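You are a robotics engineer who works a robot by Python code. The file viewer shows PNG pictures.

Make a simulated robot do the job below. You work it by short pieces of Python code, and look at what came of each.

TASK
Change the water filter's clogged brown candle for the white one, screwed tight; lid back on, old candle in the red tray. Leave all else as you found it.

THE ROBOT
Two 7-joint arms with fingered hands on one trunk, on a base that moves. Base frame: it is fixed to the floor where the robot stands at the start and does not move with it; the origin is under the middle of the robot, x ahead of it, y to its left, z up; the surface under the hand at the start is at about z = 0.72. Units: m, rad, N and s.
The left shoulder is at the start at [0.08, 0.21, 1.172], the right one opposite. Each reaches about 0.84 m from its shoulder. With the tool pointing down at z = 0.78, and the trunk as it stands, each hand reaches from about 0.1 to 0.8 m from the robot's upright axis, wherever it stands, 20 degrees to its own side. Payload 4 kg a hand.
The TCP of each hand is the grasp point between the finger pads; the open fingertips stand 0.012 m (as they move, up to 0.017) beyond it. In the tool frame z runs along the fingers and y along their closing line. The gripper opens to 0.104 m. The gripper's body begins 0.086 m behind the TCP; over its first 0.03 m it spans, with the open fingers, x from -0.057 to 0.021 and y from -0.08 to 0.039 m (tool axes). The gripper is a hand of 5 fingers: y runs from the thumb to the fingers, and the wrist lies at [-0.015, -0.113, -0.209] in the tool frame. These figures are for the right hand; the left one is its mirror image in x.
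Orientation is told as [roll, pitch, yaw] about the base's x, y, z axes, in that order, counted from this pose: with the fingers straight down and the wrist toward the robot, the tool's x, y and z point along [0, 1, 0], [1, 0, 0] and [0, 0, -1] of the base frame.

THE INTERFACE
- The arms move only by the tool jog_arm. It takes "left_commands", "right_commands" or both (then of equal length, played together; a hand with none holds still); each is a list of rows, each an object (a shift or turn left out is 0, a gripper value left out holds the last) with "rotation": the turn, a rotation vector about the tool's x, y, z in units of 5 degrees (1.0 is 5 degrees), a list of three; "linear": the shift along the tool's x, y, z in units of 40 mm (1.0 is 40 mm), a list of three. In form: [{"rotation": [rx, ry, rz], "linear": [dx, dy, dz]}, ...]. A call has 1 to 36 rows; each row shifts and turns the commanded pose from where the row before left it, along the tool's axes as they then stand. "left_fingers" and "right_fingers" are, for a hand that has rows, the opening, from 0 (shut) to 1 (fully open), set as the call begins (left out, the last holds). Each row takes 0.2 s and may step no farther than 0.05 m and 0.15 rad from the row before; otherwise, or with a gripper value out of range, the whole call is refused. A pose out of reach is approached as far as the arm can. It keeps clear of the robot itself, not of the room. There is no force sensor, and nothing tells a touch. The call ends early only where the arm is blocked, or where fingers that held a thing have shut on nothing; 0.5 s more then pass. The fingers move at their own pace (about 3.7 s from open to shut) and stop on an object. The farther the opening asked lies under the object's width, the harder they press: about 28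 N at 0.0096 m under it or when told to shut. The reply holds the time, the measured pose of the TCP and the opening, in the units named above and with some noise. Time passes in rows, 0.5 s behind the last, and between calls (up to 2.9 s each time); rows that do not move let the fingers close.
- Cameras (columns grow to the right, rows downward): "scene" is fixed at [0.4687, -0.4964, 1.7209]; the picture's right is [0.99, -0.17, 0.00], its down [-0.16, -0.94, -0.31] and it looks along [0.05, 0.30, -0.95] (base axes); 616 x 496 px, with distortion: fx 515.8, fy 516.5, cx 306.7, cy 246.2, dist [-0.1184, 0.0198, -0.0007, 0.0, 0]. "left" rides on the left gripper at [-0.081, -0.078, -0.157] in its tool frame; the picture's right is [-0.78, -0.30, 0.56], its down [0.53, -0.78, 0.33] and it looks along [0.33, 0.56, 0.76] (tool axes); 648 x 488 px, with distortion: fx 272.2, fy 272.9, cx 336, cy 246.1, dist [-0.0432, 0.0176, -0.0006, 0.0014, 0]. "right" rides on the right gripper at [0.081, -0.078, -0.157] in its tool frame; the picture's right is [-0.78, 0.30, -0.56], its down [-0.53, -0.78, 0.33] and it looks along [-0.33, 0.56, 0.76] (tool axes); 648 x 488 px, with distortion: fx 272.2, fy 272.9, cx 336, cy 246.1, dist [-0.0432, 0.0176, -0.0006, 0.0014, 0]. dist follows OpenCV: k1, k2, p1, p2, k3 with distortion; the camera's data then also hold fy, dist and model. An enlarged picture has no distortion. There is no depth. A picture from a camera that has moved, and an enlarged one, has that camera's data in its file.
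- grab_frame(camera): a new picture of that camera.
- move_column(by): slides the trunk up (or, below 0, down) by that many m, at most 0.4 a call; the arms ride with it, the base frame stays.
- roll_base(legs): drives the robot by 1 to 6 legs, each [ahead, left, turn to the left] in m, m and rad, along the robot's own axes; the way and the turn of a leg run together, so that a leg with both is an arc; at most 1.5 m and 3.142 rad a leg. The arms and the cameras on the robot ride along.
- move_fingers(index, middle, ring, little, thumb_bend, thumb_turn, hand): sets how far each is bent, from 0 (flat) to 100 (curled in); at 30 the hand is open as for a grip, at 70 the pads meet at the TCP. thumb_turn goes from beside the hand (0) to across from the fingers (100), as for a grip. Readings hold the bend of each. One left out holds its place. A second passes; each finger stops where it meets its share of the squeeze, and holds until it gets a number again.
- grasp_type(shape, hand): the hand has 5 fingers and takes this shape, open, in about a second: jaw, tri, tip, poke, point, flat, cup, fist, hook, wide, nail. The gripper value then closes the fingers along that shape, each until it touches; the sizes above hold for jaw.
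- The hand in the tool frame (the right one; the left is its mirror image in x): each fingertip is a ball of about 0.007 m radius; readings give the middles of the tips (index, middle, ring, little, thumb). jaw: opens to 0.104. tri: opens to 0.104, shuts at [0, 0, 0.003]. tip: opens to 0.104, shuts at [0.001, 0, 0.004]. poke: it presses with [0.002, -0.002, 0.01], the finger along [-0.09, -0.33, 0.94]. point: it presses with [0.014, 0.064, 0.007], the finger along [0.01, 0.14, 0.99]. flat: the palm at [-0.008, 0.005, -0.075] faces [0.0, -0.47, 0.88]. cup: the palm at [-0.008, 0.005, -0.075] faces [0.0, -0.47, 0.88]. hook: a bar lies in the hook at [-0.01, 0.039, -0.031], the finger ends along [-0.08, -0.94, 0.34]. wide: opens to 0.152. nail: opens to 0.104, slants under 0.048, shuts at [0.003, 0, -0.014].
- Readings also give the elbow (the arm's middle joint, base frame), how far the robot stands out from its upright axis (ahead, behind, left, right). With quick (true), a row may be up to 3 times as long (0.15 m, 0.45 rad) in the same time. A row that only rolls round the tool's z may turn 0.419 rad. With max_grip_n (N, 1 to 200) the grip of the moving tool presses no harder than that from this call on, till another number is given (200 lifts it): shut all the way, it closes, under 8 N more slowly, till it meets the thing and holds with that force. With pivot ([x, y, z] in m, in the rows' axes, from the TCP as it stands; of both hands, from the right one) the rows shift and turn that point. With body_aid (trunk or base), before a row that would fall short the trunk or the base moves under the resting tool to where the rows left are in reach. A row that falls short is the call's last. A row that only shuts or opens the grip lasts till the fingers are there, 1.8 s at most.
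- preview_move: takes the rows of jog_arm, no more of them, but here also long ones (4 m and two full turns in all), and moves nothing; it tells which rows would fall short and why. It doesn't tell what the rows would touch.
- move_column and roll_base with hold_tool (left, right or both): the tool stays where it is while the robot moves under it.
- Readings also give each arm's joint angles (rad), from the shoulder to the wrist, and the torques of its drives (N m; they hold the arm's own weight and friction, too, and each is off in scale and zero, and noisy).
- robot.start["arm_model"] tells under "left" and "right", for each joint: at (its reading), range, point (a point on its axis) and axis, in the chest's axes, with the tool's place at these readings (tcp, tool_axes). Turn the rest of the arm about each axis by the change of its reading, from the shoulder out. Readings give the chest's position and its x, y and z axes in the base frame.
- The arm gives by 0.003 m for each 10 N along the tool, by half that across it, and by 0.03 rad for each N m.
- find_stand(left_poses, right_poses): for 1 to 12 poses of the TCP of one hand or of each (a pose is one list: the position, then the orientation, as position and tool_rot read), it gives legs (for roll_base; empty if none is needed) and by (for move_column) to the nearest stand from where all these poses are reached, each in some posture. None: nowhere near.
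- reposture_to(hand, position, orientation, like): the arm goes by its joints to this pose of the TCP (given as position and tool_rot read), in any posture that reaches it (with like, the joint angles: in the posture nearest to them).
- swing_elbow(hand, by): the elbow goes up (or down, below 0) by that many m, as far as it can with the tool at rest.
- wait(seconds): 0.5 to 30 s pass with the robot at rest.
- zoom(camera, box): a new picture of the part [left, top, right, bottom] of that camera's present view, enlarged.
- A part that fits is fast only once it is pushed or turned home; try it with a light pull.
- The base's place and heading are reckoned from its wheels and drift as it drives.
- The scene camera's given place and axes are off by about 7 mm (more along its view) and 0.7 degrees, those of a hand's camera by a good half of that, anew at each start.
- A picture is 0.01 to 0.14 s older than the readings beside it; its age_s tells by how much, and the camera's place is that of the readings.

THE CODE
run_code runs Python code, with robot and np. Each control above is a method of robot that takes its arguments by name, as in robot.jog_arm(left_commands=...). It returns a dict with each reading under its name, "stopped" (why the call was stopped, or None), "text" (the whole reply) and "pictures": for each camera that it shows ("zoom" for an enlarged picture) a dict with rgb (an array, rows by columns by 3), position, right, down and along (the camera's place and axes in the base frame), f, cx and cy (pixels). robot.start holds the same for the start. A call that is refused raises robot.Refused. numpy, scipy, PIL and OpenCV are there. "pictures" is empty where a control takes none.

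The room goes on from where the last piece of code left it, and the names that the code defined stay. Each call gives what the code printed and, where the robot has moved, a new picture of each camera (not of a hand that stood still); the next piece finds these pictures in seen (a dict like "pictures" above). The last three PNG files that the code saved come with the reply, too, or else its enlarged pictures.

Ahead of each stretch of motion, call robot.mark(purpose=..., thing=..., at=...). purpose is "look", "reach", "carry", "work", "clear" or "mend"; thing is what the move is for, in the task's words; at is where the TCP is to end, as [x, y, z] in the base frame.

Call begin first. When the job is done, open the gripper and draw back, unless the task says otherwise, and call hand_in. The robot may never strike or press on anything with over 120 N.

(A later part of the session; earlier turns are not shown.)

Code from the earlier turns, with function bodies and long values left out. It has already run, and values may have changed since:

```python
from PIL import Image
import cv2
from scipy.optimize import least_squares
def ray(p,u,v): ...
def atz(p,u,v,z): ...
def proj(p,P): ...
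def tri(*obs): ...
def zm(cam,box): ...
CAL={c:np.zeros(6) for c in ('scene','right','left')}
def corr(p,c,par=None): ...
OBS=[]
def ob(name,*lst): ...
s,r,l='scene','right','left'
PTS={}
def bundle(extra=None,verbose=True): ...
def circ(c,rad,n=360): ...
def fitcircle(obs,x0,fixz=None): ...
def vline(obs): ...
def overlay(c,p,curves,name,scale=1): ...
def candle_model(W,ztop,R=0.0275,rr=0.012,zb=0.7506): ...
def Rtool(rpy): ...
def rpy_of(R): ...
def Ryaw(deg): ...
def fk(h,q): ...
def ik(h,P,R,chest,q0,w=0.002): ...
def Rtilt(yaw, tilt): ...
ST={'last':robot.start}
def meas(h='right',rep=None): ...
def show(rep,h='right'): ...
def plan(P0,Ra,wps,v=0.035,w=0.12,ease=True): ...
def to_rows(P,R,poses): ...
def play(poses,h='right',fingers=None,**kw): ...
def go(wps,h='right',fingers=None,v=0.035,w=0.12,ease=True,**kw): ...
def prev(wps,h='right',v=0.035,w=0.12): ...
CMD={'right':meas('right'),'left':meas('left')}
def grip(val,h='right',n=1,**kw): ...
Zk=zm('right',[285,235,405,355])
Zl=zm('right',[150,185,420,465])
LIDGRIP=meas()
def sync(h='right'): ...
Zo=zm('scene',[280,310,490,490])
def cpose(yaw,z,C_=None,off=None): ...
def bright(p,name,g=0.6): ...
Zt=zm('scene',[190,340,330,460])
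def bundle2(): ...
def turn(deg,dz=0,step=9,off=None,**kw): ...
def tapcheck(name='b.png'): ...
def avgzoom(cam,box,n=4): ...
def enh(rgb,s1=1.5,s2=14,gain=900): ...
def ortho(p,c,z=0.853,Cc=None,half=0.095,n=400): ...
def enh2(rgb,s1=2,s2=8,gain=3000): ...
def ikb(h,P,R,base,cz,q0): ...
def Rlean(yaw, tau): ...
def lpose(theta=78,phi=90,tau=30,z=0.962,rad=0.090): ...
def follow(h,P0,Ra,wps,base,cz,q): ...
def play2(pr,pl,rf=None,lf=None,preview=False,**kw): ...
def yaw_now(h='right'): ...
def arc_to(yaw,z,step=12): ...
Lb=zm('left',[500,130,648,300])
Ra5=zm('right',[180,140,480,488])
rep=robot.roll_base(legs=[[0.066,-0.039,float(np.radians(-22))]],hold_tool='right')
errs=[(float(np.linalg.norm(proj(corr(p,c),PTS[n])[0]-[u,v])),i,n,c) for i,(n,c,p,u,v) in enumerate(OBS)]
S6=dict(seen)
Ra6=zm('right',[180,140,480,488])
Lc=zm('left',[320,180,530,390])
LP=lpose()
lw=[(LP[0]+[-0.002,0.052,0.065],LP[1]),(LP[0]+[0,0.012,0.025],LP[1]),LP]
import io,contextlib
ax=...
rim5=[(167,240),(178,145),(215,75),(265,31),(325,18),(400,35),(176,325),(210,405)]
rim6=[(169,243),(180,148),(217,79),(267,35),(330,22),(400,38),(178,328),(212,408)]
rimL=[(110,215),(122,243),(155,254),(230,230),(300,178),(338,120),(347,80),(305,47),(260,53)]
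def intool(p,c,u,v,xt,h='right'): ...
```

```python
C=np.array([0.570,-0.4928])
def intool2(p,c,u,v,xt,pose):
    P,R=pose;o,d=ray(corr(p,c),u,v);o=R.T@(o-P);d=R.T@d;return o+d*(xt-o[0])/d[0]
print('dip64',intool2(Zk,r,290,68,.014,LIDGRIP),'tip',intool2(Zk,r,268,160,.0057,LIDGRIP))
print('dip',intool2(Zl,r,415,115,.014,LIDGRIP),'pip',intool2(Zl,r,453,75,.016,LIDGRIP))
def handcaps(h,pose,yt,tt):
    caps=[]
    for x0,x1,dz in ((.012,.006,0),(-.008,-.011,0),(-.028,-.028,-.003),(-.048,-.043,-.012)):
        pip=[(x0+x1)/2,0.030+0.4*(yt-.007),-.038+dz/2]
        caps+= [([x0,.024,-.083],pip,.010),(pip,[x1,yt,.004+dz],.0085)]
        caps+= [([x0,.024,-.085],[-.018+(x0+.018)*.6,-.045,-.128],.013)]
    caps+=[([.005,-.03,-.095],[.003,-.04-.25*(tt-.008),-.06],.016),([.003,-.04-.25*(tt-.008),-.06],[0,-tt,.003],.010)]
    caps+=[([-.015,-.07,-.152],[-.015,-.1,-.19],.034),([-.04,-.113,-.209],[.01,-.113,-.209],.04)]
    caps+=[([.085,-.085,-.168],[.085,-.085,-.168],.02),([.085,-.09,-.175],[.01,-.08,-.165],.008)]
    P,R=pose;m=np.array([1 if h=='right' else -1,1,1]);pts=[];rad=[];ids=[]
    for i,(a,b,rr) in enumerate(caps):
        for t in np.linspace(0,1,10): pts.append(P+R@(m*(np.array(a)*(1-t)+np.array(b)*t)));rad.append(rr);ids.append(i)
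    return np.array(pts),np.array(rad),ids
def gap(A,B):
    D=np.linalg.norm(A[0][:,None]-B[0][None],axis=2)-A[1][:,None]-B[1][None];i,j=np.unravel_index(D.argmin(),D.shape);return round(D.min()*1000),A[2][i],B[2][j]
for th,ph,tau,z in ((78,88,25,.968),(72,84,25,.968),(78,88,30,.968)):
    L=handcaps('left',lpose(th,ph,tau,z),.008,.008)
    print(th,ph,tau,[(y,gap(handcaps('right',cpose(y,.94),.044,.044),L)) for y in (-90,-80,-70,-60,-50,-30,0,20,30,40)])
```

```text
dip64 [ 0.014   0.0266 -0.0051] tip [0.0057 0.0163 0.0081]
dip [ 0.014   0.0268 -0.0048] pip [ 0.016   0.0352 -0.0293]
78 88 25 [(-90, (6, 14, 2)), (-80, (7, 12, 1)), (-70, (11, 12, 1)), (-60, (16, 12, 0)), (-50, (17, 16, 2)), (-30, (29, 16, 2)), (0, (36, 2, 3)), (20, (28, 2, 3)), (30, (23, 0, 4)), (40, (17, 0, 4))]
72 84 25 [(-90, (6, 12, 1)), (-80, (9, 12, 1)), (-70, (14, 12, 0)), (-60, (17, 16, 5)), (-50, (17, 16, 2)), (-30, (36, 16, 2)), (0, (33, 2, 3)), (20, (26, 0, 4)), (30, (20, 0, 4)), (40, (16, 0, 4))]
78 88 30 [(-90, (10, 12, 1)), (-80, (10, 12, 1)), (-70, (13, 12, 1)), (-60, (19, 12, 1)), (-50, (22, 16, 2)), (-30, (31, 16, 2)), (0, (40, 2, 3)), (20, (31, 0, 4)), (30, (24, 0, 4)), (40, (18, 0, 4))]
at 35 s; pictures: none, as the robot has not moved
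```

```python
LP=lpose(76,87,28,0.969,0.0905)
lw=[(LP[0]+[-0.002,0.052,0.062],LP[1]),(LP[0]+[0,0.012,0.025],LP[1]),LP]
robot.mark(purpose='reach',thing="rim of the water filter's upper vessel, to hold it",at=LP[0].tolist())
sync('left')
rep=go(lw,'left',v=0.022,fingers=0.42)
bright(zm('right',[130,170,400,420]),'a.png')
```

```text
t 37.0 stopped None pos [0.5891, -0.4057, 0.9697] rot [  0.1 -28.2 -93.1] open 0.0428 bend [53.0, 53.0, 53.0, 53.0, 55.0, 100.0]
   q [-0.377, 0.876, 0.222, 0.761, 0.881, -1.098, -1.267] tau [-0.33, 12.51, -1.34, 4.75, 0.65, 0.68, 0.2] elbow [0.3659, -0.0377, 1.0676] chest [0.0617, -0.0525, 1.2721]
   rows 9 err mm [-2.8 -0.7  0.7] deg [-0.25 -0.04 -0.08]
at 37 s; pictures: scene, left, a.png
```

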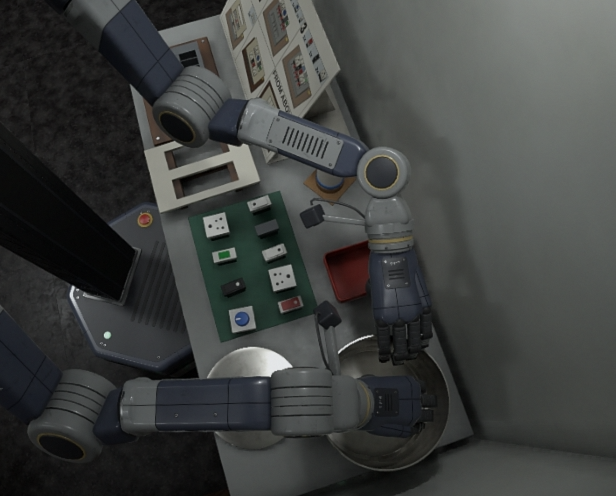

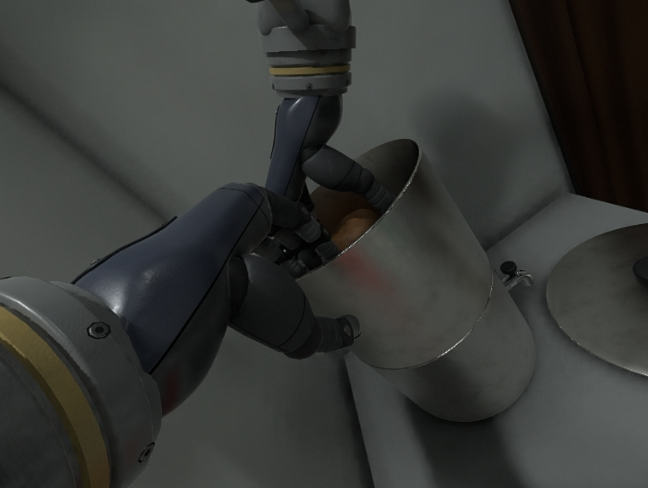

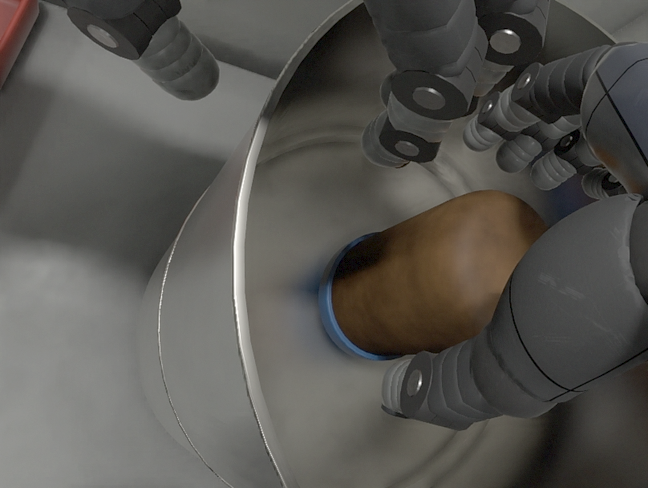

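```python
robot.mark(purpose='work',thing="rim of the water filter's upper vessel, to hold it",at=LP[0].tolist())
sync('left');P,R=meas('left')
rep=play([(P+[0.001,0.0015,0],R)]*8,'left',fingers=0.0,max_grip_n=22);print(rep['left_fingertips'])
bright(zm('right',[130,170,400,420]),'a.png')
Ra7=zm('right',[180,140,480,488])
def diffim(A,B,name):
    a=np.asarray(A['rgb'],float).mean(2);b=np.asarray(B['rgb'],float).mean(2)
    Image.fromarray((255*(np.dstack([a,b,b])/255.)**.6).astype(np.uint8)).save(name)
diffim(Ra6,Ra7,'b.png')
bright(zm('left',[230,130,540,430]),'c.png')
sync();print(robot.preview_move(right_commands=to_rows(*CMD['right'],arc_to(-70,0.94)))['text'])
print(robot.preview_move(right_commands=to_rows(*CMD['right'],arc_to(35,0.94)))['text'])
```

```text
t 39.0 stopped None pos [0.5918, -0.4051, 0.9665] rot [  0.2 -28.1 -93.4] open 0.004 bend [71.0, 68.0, 60.0, 53.0, 68.0, 100.0]
   q [-0.372, 0.878, 0.22, 0.757, 0.881, -1.103, -1.274] tau [1.24, 12.28, -0.87, 4.65, 0.51, 1.1, 0.4] elbow [0.3669, -0.0382, 1.0678] chest [0.0621, -0.0528, 1.2723]
   rows 8 err mm [ 1.7 -0.9 -3.2] deg [ 0.16 -0.16 -0.21]
[[-0.005, 0.0048, 0.0032], [0.0121, 0.009, 0.0038], [0.0274, 0.0208, 0.0011], [0.0418, 0.0319, -0.0122], [0.0014, -0.0079, 0.0021]]
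every row is in reach
right fingertips at the last pose, as now bent (base frame): [[0.599, -0.537, 0.935], [0.584, -0.544, 0.935], [0.568, -0.549, 0.939], [0.554, -0.555, 0.954], [0.561, -0.448, 0.936]]
every row is in reach
right fingertips at the last pose, as now bent (base frame): [[0.605, -0.454, 0.935], [0.615, -0.468, 0.935], [0.625, -0.482, 0.939], [0.634, -0.494, 0.954], [0.529, -0.515, 0.936]]
at 39 s; pictures: scene, left, a.png, b.png, c.png
```

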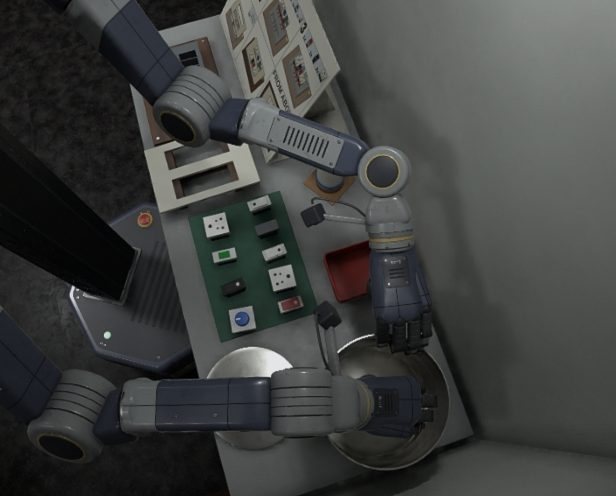

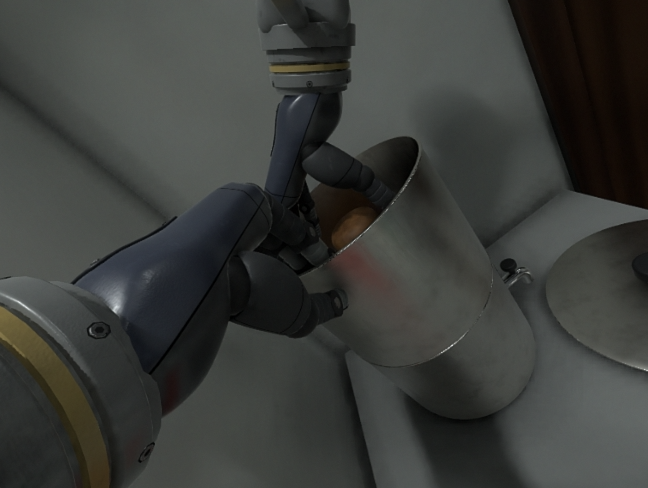

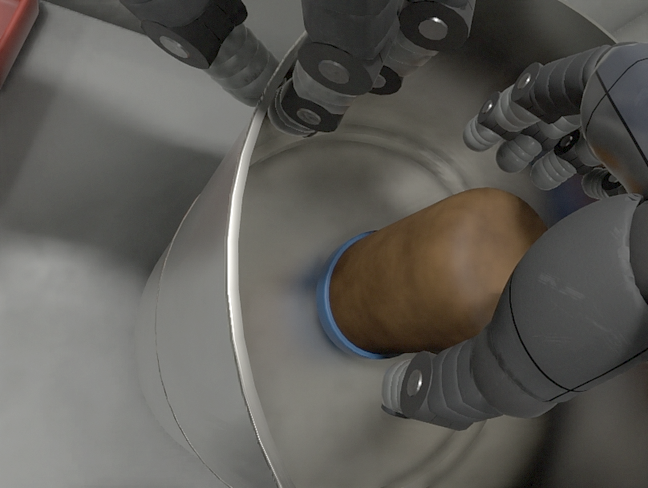

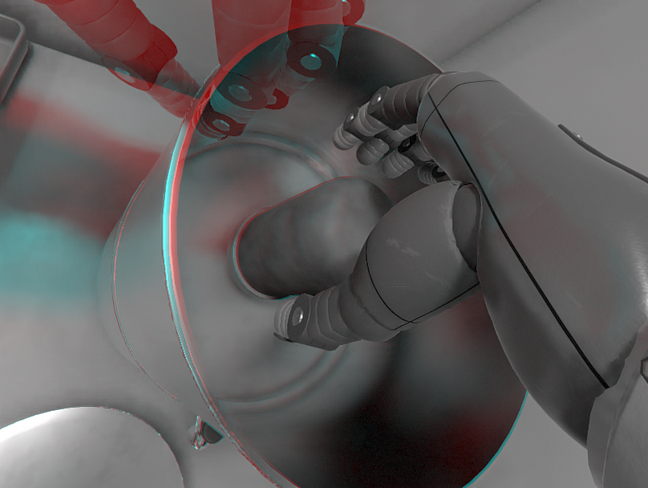

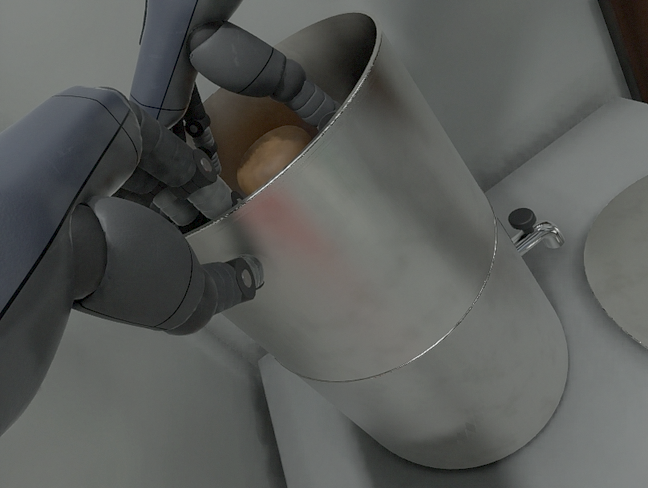

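```python
C=np.array([0.5705,-0.4915]);OFF=np.array([-0.0062,-0.0025,0])
robot.mark(purpose='reach',thing='clogged brown candle',at=cpose(-66,0.94)[0].tolist())
sync();rep=play(arc_to(-66,0.940,step=10),fingers=0.72)
if not rep['stopped']:
    rep=grip(0.0,max_grip_n=200);show(rep,'left')
Rb1=zm('right',[180,140,480,488]);bright(Rb1,'a.png')
Lb1=zm('left',[130,0,540,430]);bright(Lb1,'b.png')
```

```text
t 41.0 stopped None pos [0.5759, -0.4911, 0.94] rot [  0.1  -0.1 -65.9] open 0.0727 bend [42.0, 42.0, 41.0, 41.0, 42.0, 99.0]
   q [0.236, 0.869, -0.731, 1.107, -0.045, -1.524, 1.136] tau [-0.36, 14.03, 2.12, 6.08, -0.55, 0.11, -0.19] elbow [0.2263, -0.4145, 1.0673] chest [0.0623, -0.0526, 1.2724]
   rows 7 err mm [-1.3  0.2  0. ] deg [-0.01 -0.13  0.11]
t 42.9 stopped None pos [0.5772, -0.49, 0.9393] rot [  0.1   0.  -65.7] open 0.0392 bend [55.0, 54.0, 59.0, 59.0, 55.0, 100.0]
   q [0.236, 0.867, -0.733, 1.108, -0.045, -1.522, 1.134] tau [0.5, 14.46, 2.72, 5.46, -0.89, 0.07, -0.19] elbow [0.2254, -0.4167, 1.0681] chest [0.0624, -0.0523, 1.2724]
   tips [[0.0063, 0.0258, 0.0041], [-0.0117, 0.0294, 0.0038], [-0.0272, 0.0217, -0.0004], [-0.0416, 0.023, -0.0118], [0.0001, -0.0321, 0.0032]]
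t 42.9 stopped None pos [0.5921, -0.4052, 0.9665] rot [  0.4 -28.  -93.6] open 0.0035 bend [71.0, 69.0, 60.0, 53.0, 68.0, 100.0]
   q [-0.372, 0.88, 0.218, 0.754, 0.881, -1.103, -1.278] tau [1.98, 13.11, -0.63, 4.96, 0.61, 1.11, 0.5] elbow [0.3669, -0.0382, 1.0678] chest [0.0624, -0.0523, 1.2724]
at 43 s; pictures: scene, right, a.png, b.png
```

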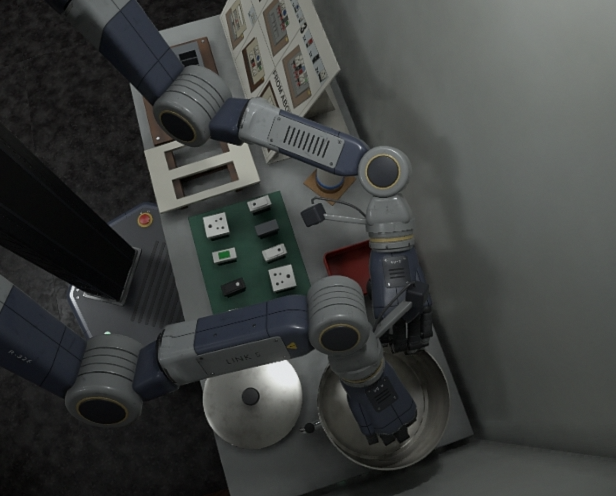

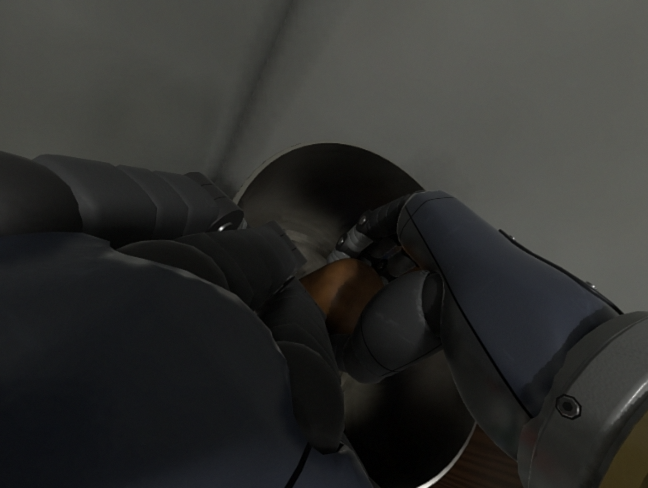

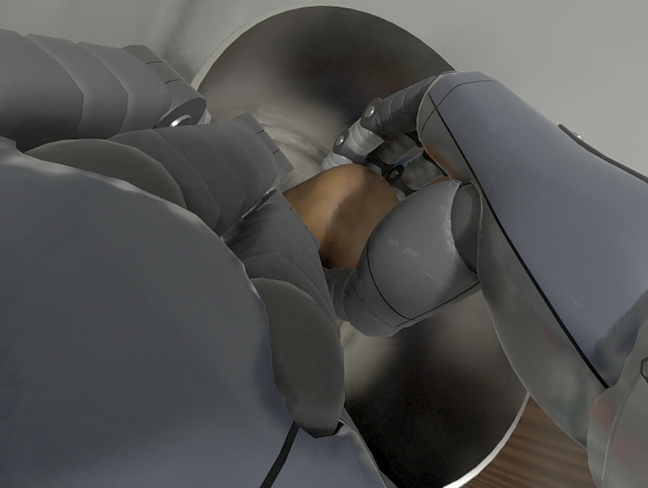

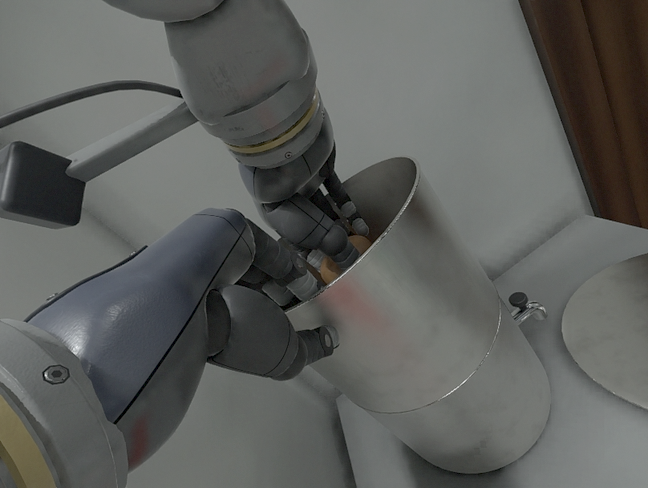

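```python
WB=[320,200,540,420]
def wall(p,c='left',a0=70,a1=175,z0=0.865,z1=0.98,rad=0.0905):
    A,Z=np.meshgrid(np.radians(np.arange(a0,a1,0.2)),np.arange(z1,z0,-0.0004))
    P=np.stack([C[0]+rad*np.cos(A),C[1]+rad*np.sin(A),Z],-1)
    uv=proj(corr(p,c),P.reshape(-1,3)).reshape(*A.shape,2).astype(np.float32)
    return cv2.remap(np.asarray(p['rgb'],np.float32),uv[...,0],uv[...,1],cv2.INTER_LINEAR)
W0=zm('left',WB)
robot.mark(purpose='work',thing='clogged brown candle',at=cpose(32,0.941)[0].tolist())
sync();rep=play(arc_to(-25,0.940,step=6));show(rep,'left')
W1=zm('left',WB)
Image.fromarray(np.vstack([enh2(wall(w),3,12,4000) for w in (W0,W1)])).save('a.png')
Rb2=zm('right',[180,140,480,488]);bright(Rb2,'b.png');diffim(W0,W1,'c.png')
```

```text
t 44.9 stopped None pos [0.576, -0.4865, 0.9389] rot [ -0.2  -0.1 -25.2] open 0.0368 bend [55.0, 53.0, 60.0, 60.0, 55.0, 100.0]
   q [0.466, 0.799, -0.787, 1.258, 0.321, -1.23, 0.37] tau [1.39, 13.34, 3.64, 6.47, -0.46, -0.02, -0.27] elbow [0.1817, -0.4392, 1.0537] chest [0.0633, -0.0516, 1.2716]
   rows 8 err mm [ 0.6  0.4 -1.1] deg [-0.26 -0.01 -0.15]
t 44.9 stopped None pos [0.592, -0.405, 0.9666] rot [  0.4 -27.8 -93.4] open 0.0039 bend [71.0, 70.0, 61.0, 55.0, 68.0, 100.0]
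   q [-0.374, 0.876, 0.216, 0.761, 0.876, -1.101, -1.272] tau [2.02, 12.58, -0.75, 4.41, 0.36, 1.37, 0.51] elbow [0.3681, -0.0395, 1.0649] chest [0.0633, -0.0516, 1.2716]
at 45 s; pictures: scene, right, a.png, b.png, c.png
```

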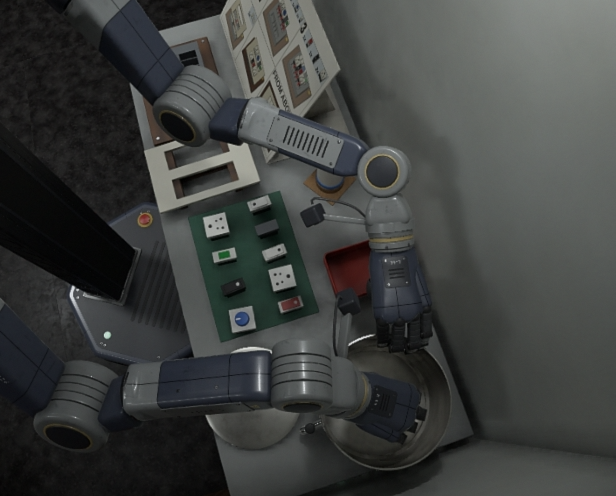

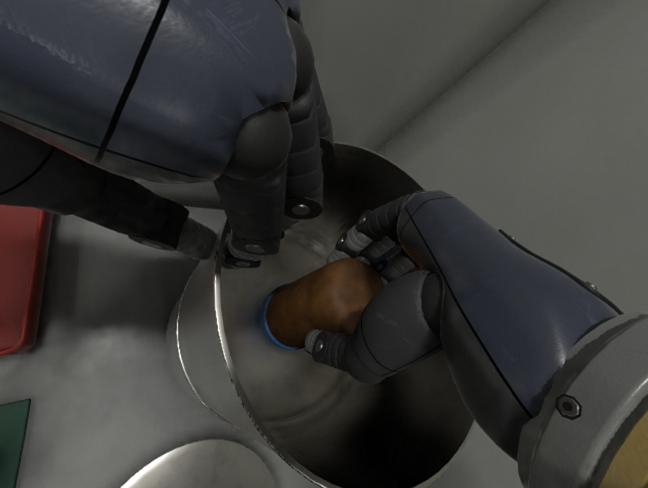

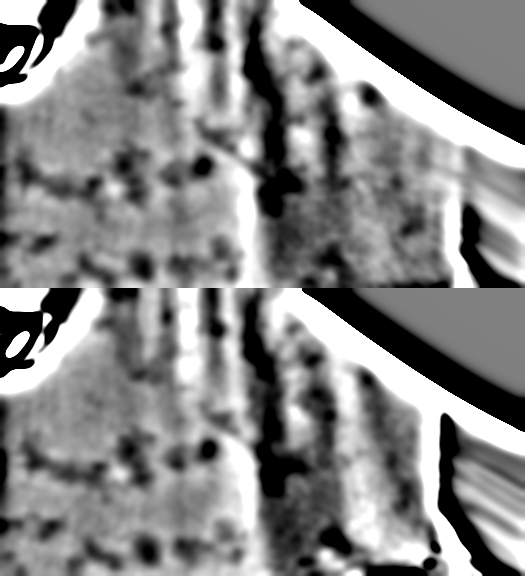

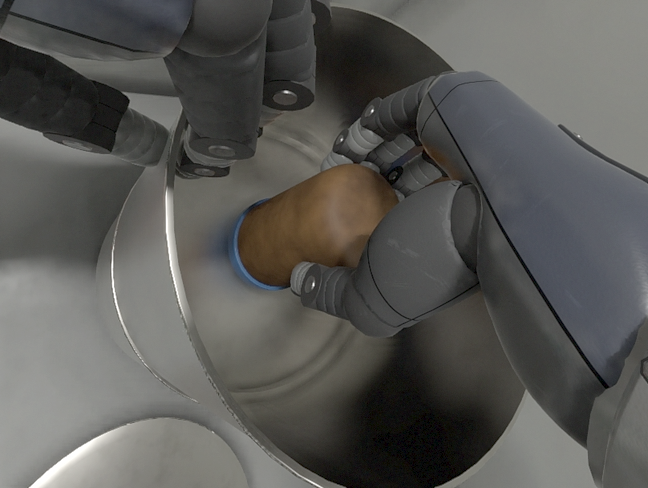

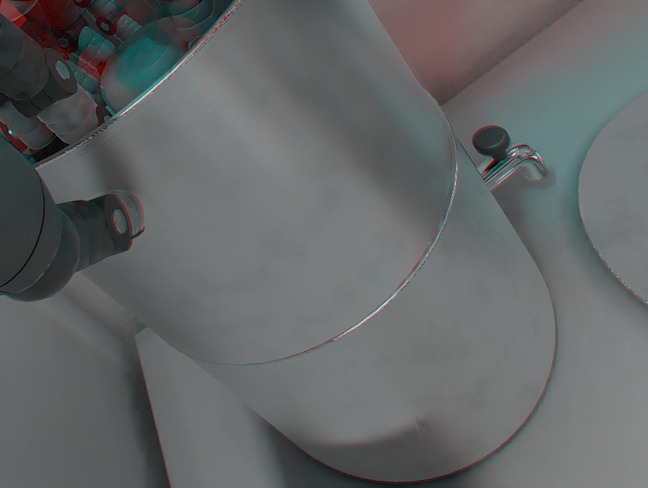

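```python
sync();rep=play(arc_to(32,0.9405,step=10));show(rep,'left')
Rb3=zm('right',[180,140,480,488])
def crop(p): return cv2.resize(enh2(p['rgb'],1.5,6,1500)[150:310,220:420],None,fx=3,fy=3)
Image.fromarray(np.hstack([crop(Rb2),crop(Rb3)])).save('a.png');bright(Rb3,'b.png')
```

```text
t 46.6 stopped None pos [0.5698, -0.4859, 0.9406] rot [ 0.1 -0.1 32. ] open 0.0367 bend [55.0, 53.0, 60.0, 60.0, 55.0, 100.0]
   q [0.504, 0.979, -0.721, 0.899, 1.096, -1.306, -0.932] tau [1.29, 16.42, 4.06, 6.33, 0.59, -0.62, -0.14] elbow [0.1951, -0.4712, 1.0964] chest [0.0638, -0.0521, 1.2716]
   rows 7 err mm [ 0.5 -1.   0.1] deg [ 0.08 -0.02 -0.03]
t 46.6 stopped None pos [0.5915, -0.4044, 0.9673] rot [  0.3 -27.7 -93.7] open 0.0037 bend [71.0, 69.0, 61.0, 54.0, 68.0, 100.0]
   q [-0.374, 0.876, 0.216, 0.763, 0.876, -1.103, -1.271] tau [2.86, 12.19, -0.57, 4.47, 0.21, 1.49, 0.47] elbow [0.3681, -0.0395, 1.0649] chest [0.0638, -0.0521, 1.2716]
at 47 s; pictures: scene, right, a.png, b.png
```

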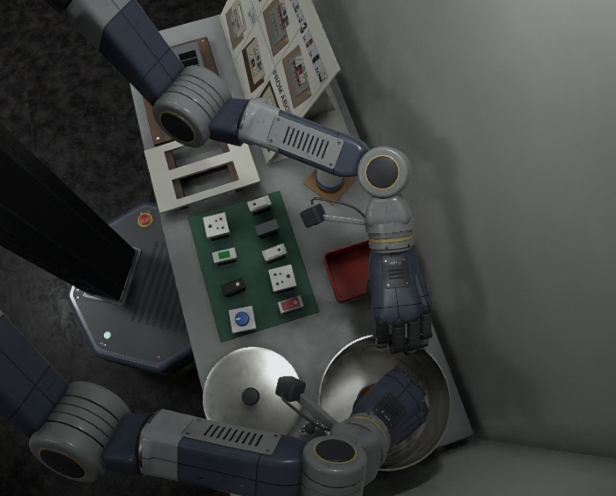

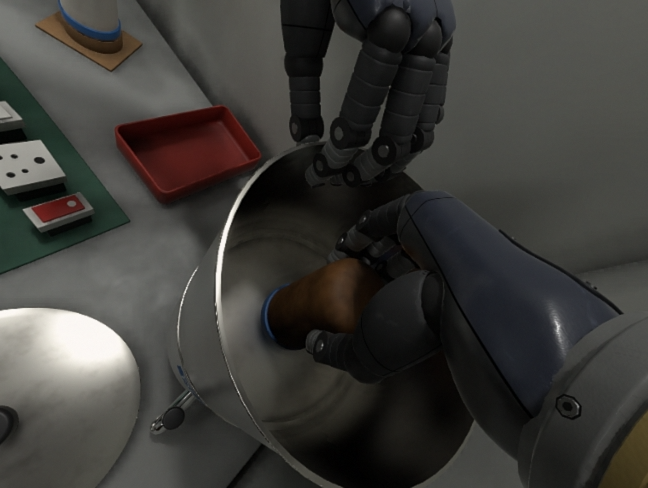

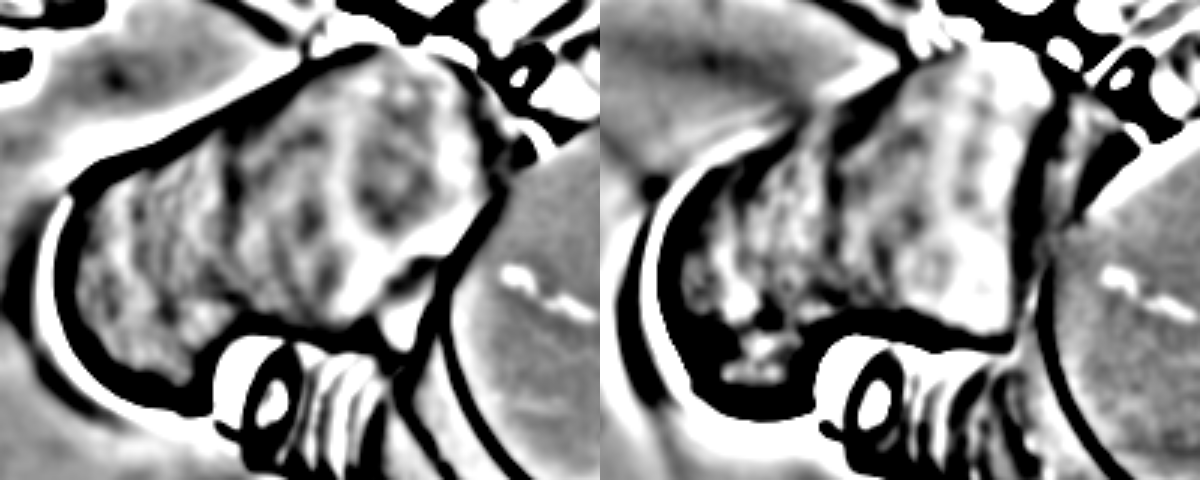

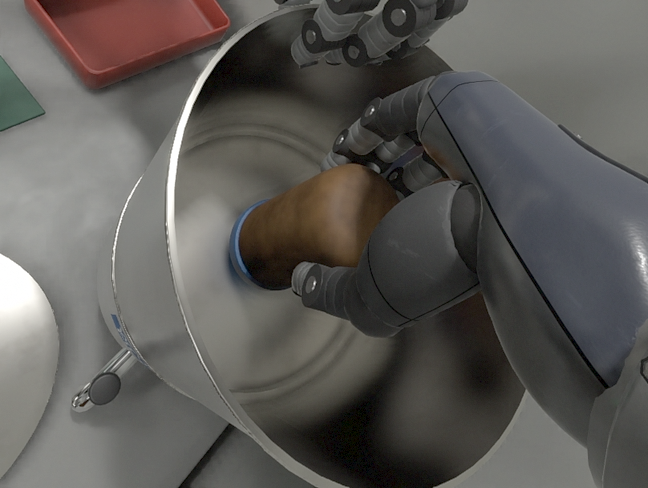

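```python
def regrip(yaw,z,thing):
    robot.mark(purpose='work',thing=thing,at=cpose(yaw,z)[0].tolist())
    rep=grip(0.7);sync()
    rep=play(arc_to(yaw,z,step=16))
    if rep['stopped']: raise RuntimeError(rep['stopped'])
    return grip(0.0)
def stroke(yaw,z,thing,step=11):
    robot.mark(purpose='work',thing=thing,at=cpose(yaw,z)[0].tolist())
    sync();rep=play(arc_to(yaw,z,step=step));show(rep,'left');return rep
BB=[235,250,345,370]
B1=zm('right',BB);W2=zm('left',WB)
regrip(-68,0.940,'clogged brown candle')
W3=zm('left',WB)
rep=stroke(32,0.941,'clogged brown candle')
B2=zm('right',BB);W4=zm('left',WB)
diffim(B1,B2,'a.png');diffim(W3,W4,'b.png');bright(B2,'c.png')
```

```text
t 48.1 stopped None pos [0.5662, -0.487, 0.9427] rot [ 0.3 -0.1 31.9] open 0.0719 bend [42.0, 42.0, 42.0, 43.0, 42.0, 99.0]
   q [0.504, 0.981, -0.719, 0.901, 1.096, -1.312, -0.929] tau [-0.25, 14.97, 3.32, 6.33, 0.81, 0.16, -0.14] elbow [0.1982, -0.4713, 1.0905] chest [0.0612, -0.0524, 1.272]
   tips [[0.007, 0.0429, 0.004], [-0.011, 0.044, 0.0038], [-0.027, 0.0439, 0.0013], [-0.0424, 0.0446, -0.0141], [0.0004, -0.0446, 0.0028]]
Traceback (most recent call last):
  File "code41", line 13, in <module>
    regrip(-68,0.940,'clogged brown candle')
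    ~~~~~~^^^^^^^^^^^^^^^^^^^^^^^^^^^^^^^^^^
  File "code41", line 5, in regrip
    rep=play(arc_to(yaw,z,step=16))
  File "code10", line 38, in play
    rep=robot.jog_arm(**a,**kw);show(rep,h)
Refused: row 2 steps farther than a row can; nothing moved
at 48 s; pictures: scene, right, 097_zoom.png, 098_zoom.png
```

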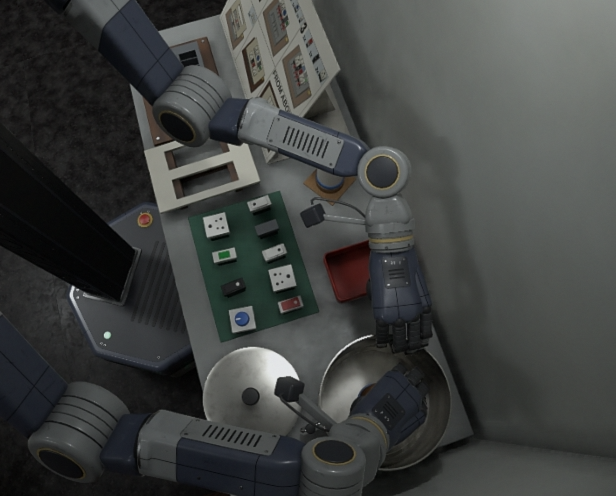

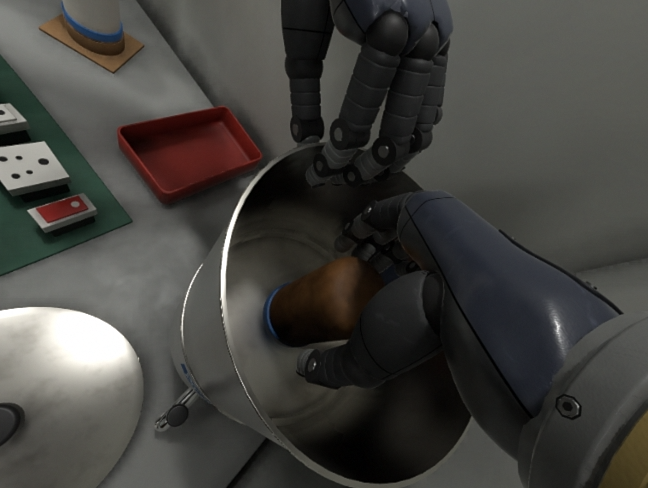

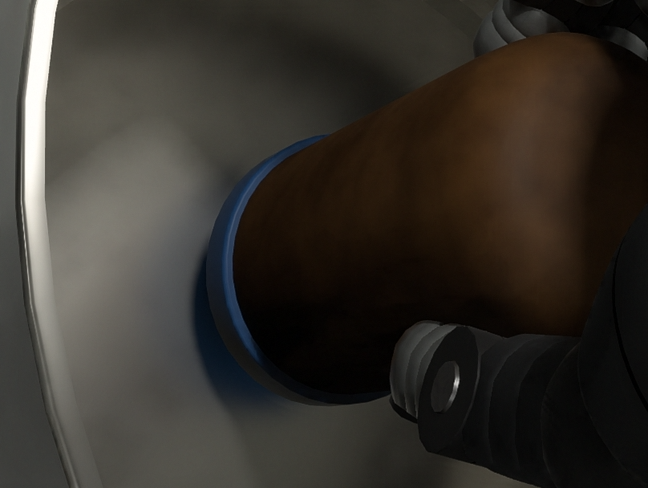

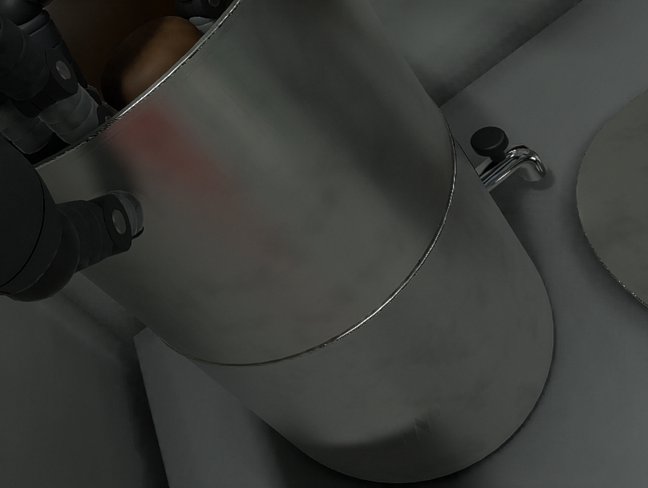

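```python
C=np.array([0.5715,-0.4917])
def back_and_grip(yaw,z):
    sync();rep=play(arc_to(yaw,z,step=8.5))
    if rep['stopped']: raise RuntimeError(rep['stopped'])
    sync()   # only while the hand is free
    return grip(0.0)
def regrip(yaw,z,thing):
    robot.mark(purpose='work',thing=thing,at=cpose(yaw,z)[0].tolist())
    grip(0.7);return back_and_grip(yaw,z)
def stroke(yaw,z,thing,step=8.5):
    robot.mark(purpose='work',thing=thing,at=cpose(yaw,z)[0].tolist())
    rep=play(arc_to(yaw,z,step=step));show(rep,'left');return rep
robot.mark(purpose='work',thing='clogged brown candle',at=cpose(-68,0.94)[0].tolist())
back_and_grip(-68,0.940)
W3=zm('left',WB)
rep=stroke(32,0.941,'clogged brown candle')
B2=zm('right',BB);W4=zm('left',WB)
diffim(B1,B2,'a.png');diffim(W3,W4,'b.png');bright(B2,'c.png')
```

```text
t 51.2 stopped None pos [0.5819, -0.4922, 0.9404] rot [  0.2   0.  -68.2] open 0.0719 bend [42.0, 42.0, 42.0, 44.0, 42.0, 99.0]
   q [0.208, 0.892, -0.717, 1.061, -0.054, -1.532, 1.175] tau [-0.19, 13.72, 1.96, 6.12, -0.57, -0.07, -0.19] elbow [0.2324, -0.4122, 1.0742] chest [0.0624, -0.0527, 1.2745]
   rows 13 err mm [ 3.7 -0.5  0.4] deg [ 0.06 -0.16 -0.24]
t 53.1 stopped None pos [0.5814, -0.4911, 0.9396] rot [  0.   -0.1 -68.1] open 0.0397 bend [54.0, 53.0, 58.0, 46.0, 55.0, 100.0]
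   q [0.208, 0.89, -0.719, 1.065, -0.054, -1.532, 1.173] tau [0.53, 14.76, 2.55, 5.79, -0.95, 0.07, -0.17] elbow [0.2348, -0.41, 1.0687] chest [0.0621, -0.0524, 1.2745]
   tips [[0.0074, 0.0284, 0.0037], [-0.0115, 0.0285, 0.004], [-0.0271, 0.0222, 0.0009], [-0.0438, 0.0399, -0.0109], [-0.0007, -0.0297, 0.0032]]
t 56.1 stopped None pos [0.5714, -0.4868, 0.9412] rot [-0.4  0.1 32.3] open 0.0385 bend [53.0, 52.0, 59.0, 46.0, 55.0, 100.0]
   q [0.506, 0.986, -0.74, 0.897, 1.107, -1.297, -0.93] tau [-0.53, 14.79, 3.27, 6.26, 1.15, -1.07, -0.05] elbow [0.1965, -0.473, 1.0946] chest [0.0631, -0.0525, 1.273]
   rows 13 err mm [ 1.1 -1.7  0.2] deg [-0.37 -0.16  0.26]
t 56.1 stopped None pos [0.5927, -0.4032, 0.9683] rot [  0.3 -27.6 -93.7] open 0.0039 bend [71.0, 70.0, 62.0, 54.0, 68.0, 100.0]
   q [-0.372, 0.878, 0.215, 0.764, 0.873, -1.108, -1.267] tau [1.41, 12.18, -0.78, 4.44, 0.46, 1.66, 0.5] elbow [0.3695, -0.0376, 1.0679] chest [0.0631, -0.0525, 1.273]
at 56 s; pictures: scene, right, a.png, b.png, c.png
```

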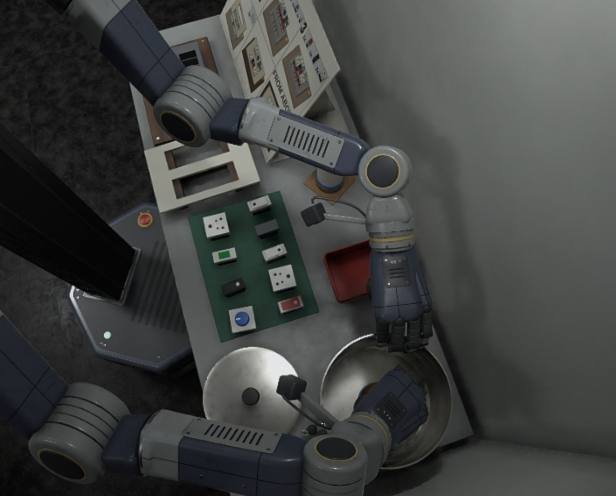

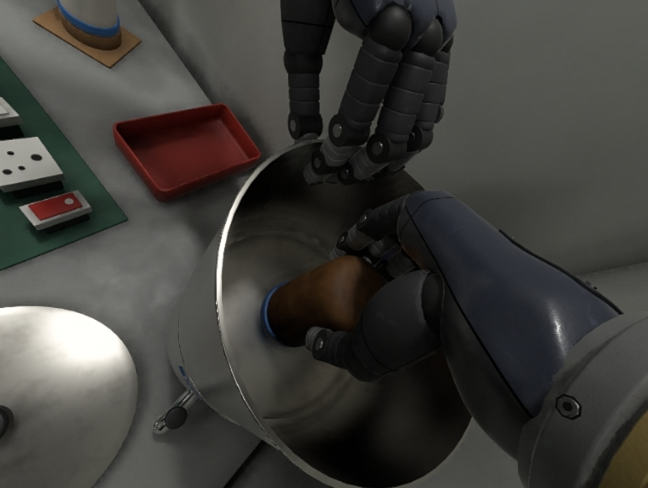

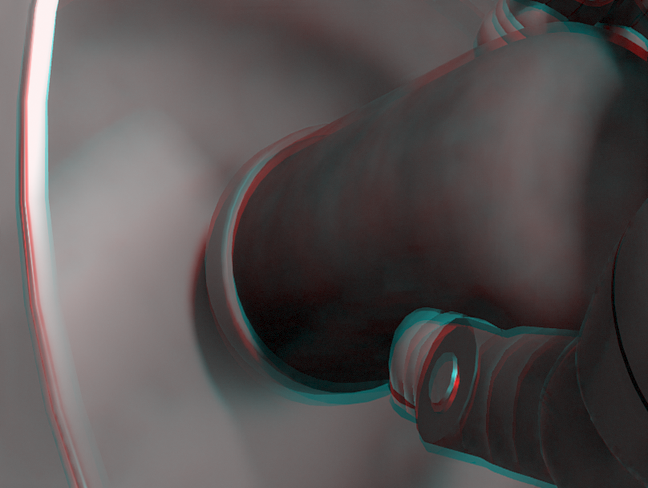

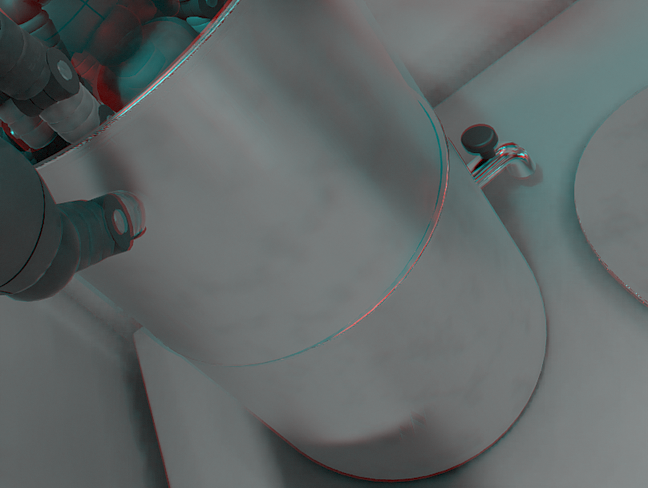

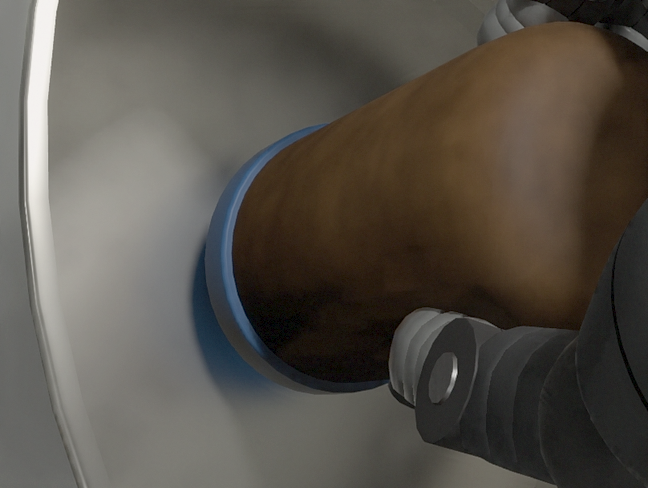

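```python
C=np.array([0.572,-0.4917]);OFF=np.array([-0.0058,-0.002,0])
def back_and_grip(yaw,z):
    rep=play(arc_to(yaw,z,step=8.5))
    if rep['stopped']: raise RuntimeError(rep['stopped'])
    return grip(0.0)
regrip(-68,0.940,'clogged brown candle')
W3=zm('left',WB)
rep=stroke(32,0.9425,'clogged brown candle')
B3=zm('right',BB);W4=zm('left',WB)
diffim(B2,B3,'a.png');diffim(W3,W4,'b.png');bright(B3,'c.png')
```

```text
t 57.6 stopped None pos [0.5691, -0.4851, 0.9407] rot [ 0.1  0.4 32.1] open 0.0741 bend [42.0, 42.0, 42.0, 39.0, 42.0, 99.0]
   q [0.504, 0.99, -0.74, 0.895, 1.105, -1.304, -0.925] tau [-0.52, 14.66, 3.08, 6.04, 0.74, 0.24, -0.14] elbow [0.1979, -0.47, 1.0965] chest [0.062, -0.0527, 1.2724]
   tips [[0.0052, 0.0446, 0.0037], [-0.0113, 0.0439, 0.0037], [-0.0282, 0.0442, -0.0006], [-0.0431, 0.0487, -0.0156], [0.0001, -0.045, 0.0038]]
t 61.4 stopped None pos [0.5776, -0.4918, 0.9386] rot [ -0.2  -0.2 -67.8] open 0.0741 bend [42.0, 42.0, 42.0, 43.0, 42.0, 99.0]
   q [0.22, 0.883, -0.735, 1.077, -0.051, -1.536, 1.173] tau [-0.9, 14.5, 2.42, 6.0, -0.57, 0.08, -0.17] elbow [0.2307, -0.4129, 1.0721] chest [0.0616, -0.0522, 1.272]
   rows 13 err mm [-0.5 -0.4 -1.4] deg [-0.22  0.09  0.16]
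t 63.4 stopped None pos [0.5776, -0.4915, 0.9386] rot [ -0.1  -0.2 -67.9] open 0.0411 bend [51.0, 52.0, 57.0, 57.0, 55.0, 100.0]
   q [0.22, 0.881, -0.735, 1.079, -0.052, -1.536, 1.173] tau [-0.45, 14.63, 2.29, 6.0, -0.68, 0.17, -0.12] elbow [0.2305, -0.4124, 1.0712] chest [0.0617, -0.0523, 1.272]
   tips [[0.0064, 0.032, 0.0038], [-0.0105, 0.0301, 0.0041], [-0.0278, 0.0253, 0.0001], [-0.0435, 0.0263, -0.0122], [0.0008, -0.0288, 0.0031]]
t 66.6 stopped None pos [0.5707, -0.4893, 0.9398] rot [-0.6 -0.3 31.8] open 0.0398 bend [50.0, 52.0, 57.0, 57.0, 58.0, 100.0]
   q [0.518, 0.986, -0.754, 0.901, 1.115, -1.283, -0.93] tau [-4.28, 12.71, 2.68, 7.74, 2.8, -1.75, 0.18] elbow [0.1976, -0.4729, 1.0929] chest [0.0636, -0.0527, 1.272]
   rows 13 err mm [ 0.1 -3.6 -2.7] deg [-0.35 -0.62 -0.2 ]
t 66.6 stopped None pos [0.5915, -0.4032, 0.9678] rot [  0.2 -27.3 -93.8] open 0.0037 bend [71.0, 70.0, 63.0, 55.0, 68.0, 100.0]
   q [-0.368, 0.876, 0.215, 0.768, 0.873, -1.117, -1.265] tau [0.61, 13.44, -0.79, 4.24, 0.69, 2.48, 0.4] elbow [0.3723, -0.0373, 1.0668] chest [0.0636, -0.0527, 1.272]
at 67 s; pictures: scene, a.png, b.png, c.png
```

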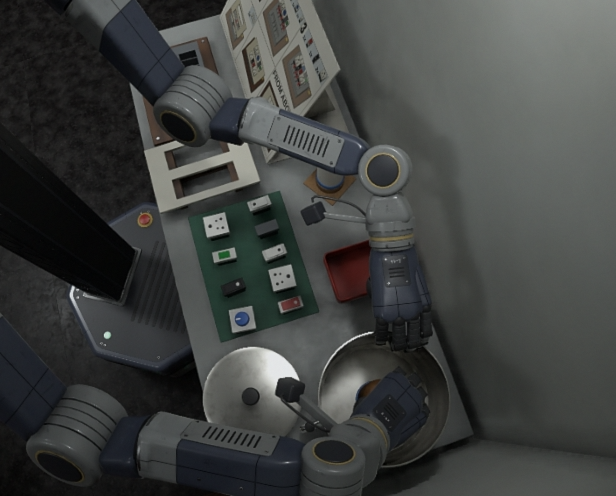

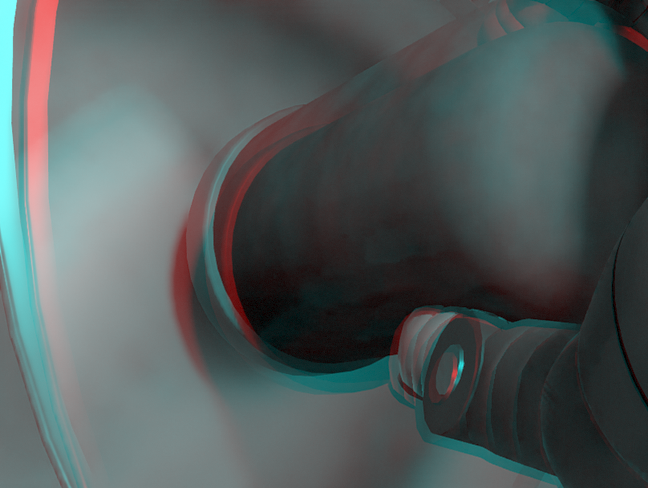

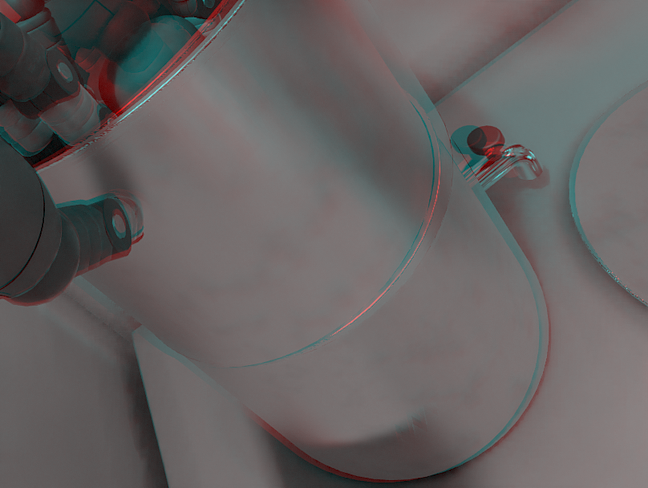

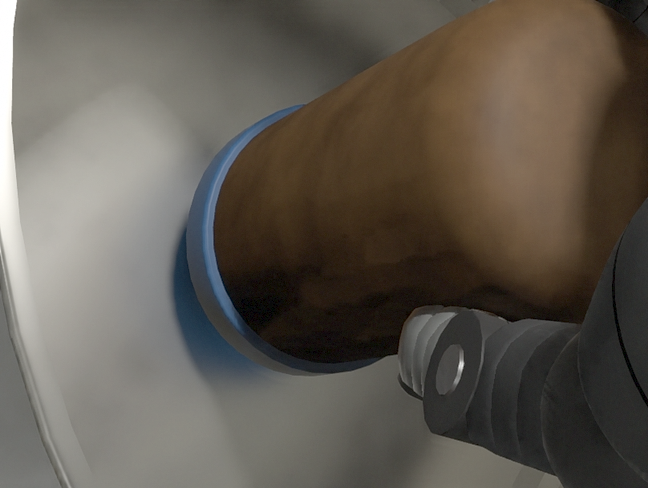

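```python
def tipcentre(rep=None,h='right'):
    T=np.array((rep or ST['last'])[h+'_fingertips'])[[0,1,2,4],:2]
    so=least_squares(lambda x:(np.linalg.norm(T-x[:2],axis=1)-x[2]-np.array([0,0,0.0015,0]))*[1,1,.7,1],[0,0,.031]);return np.array([*so.x[:2],0]),so.x[2]
print(ST['last']['right_fingertips'],tipcentre());P,R=meas();print(P+R@tipcentre()[0])
bright(zm('left',[230,130,560,430]),'a.png')
Zo3=zm('scene',[280,310,490,490]);diffim(Zo,Zo3,'b.png')
Rb4=zm('right',[130,120,480,488]);bright(Rb4,'c.png')
```

```text
[[0.0064, 0.032, 0.0038], [-0.0107, 0.0316, 0.0036], [-0.0279, 0.0238, 0.0006], [-0.0435, 0.0263, -0.0122], [-0.0022, -0.0261, 0.0023]] (array([-0.0032,  0.0035,  0.    ]), np.float64(0.02970495258184319))
[ 0.5754 -0.4902  0.9399]
at 67 s; pictures: a.png, b.png, c.png
```

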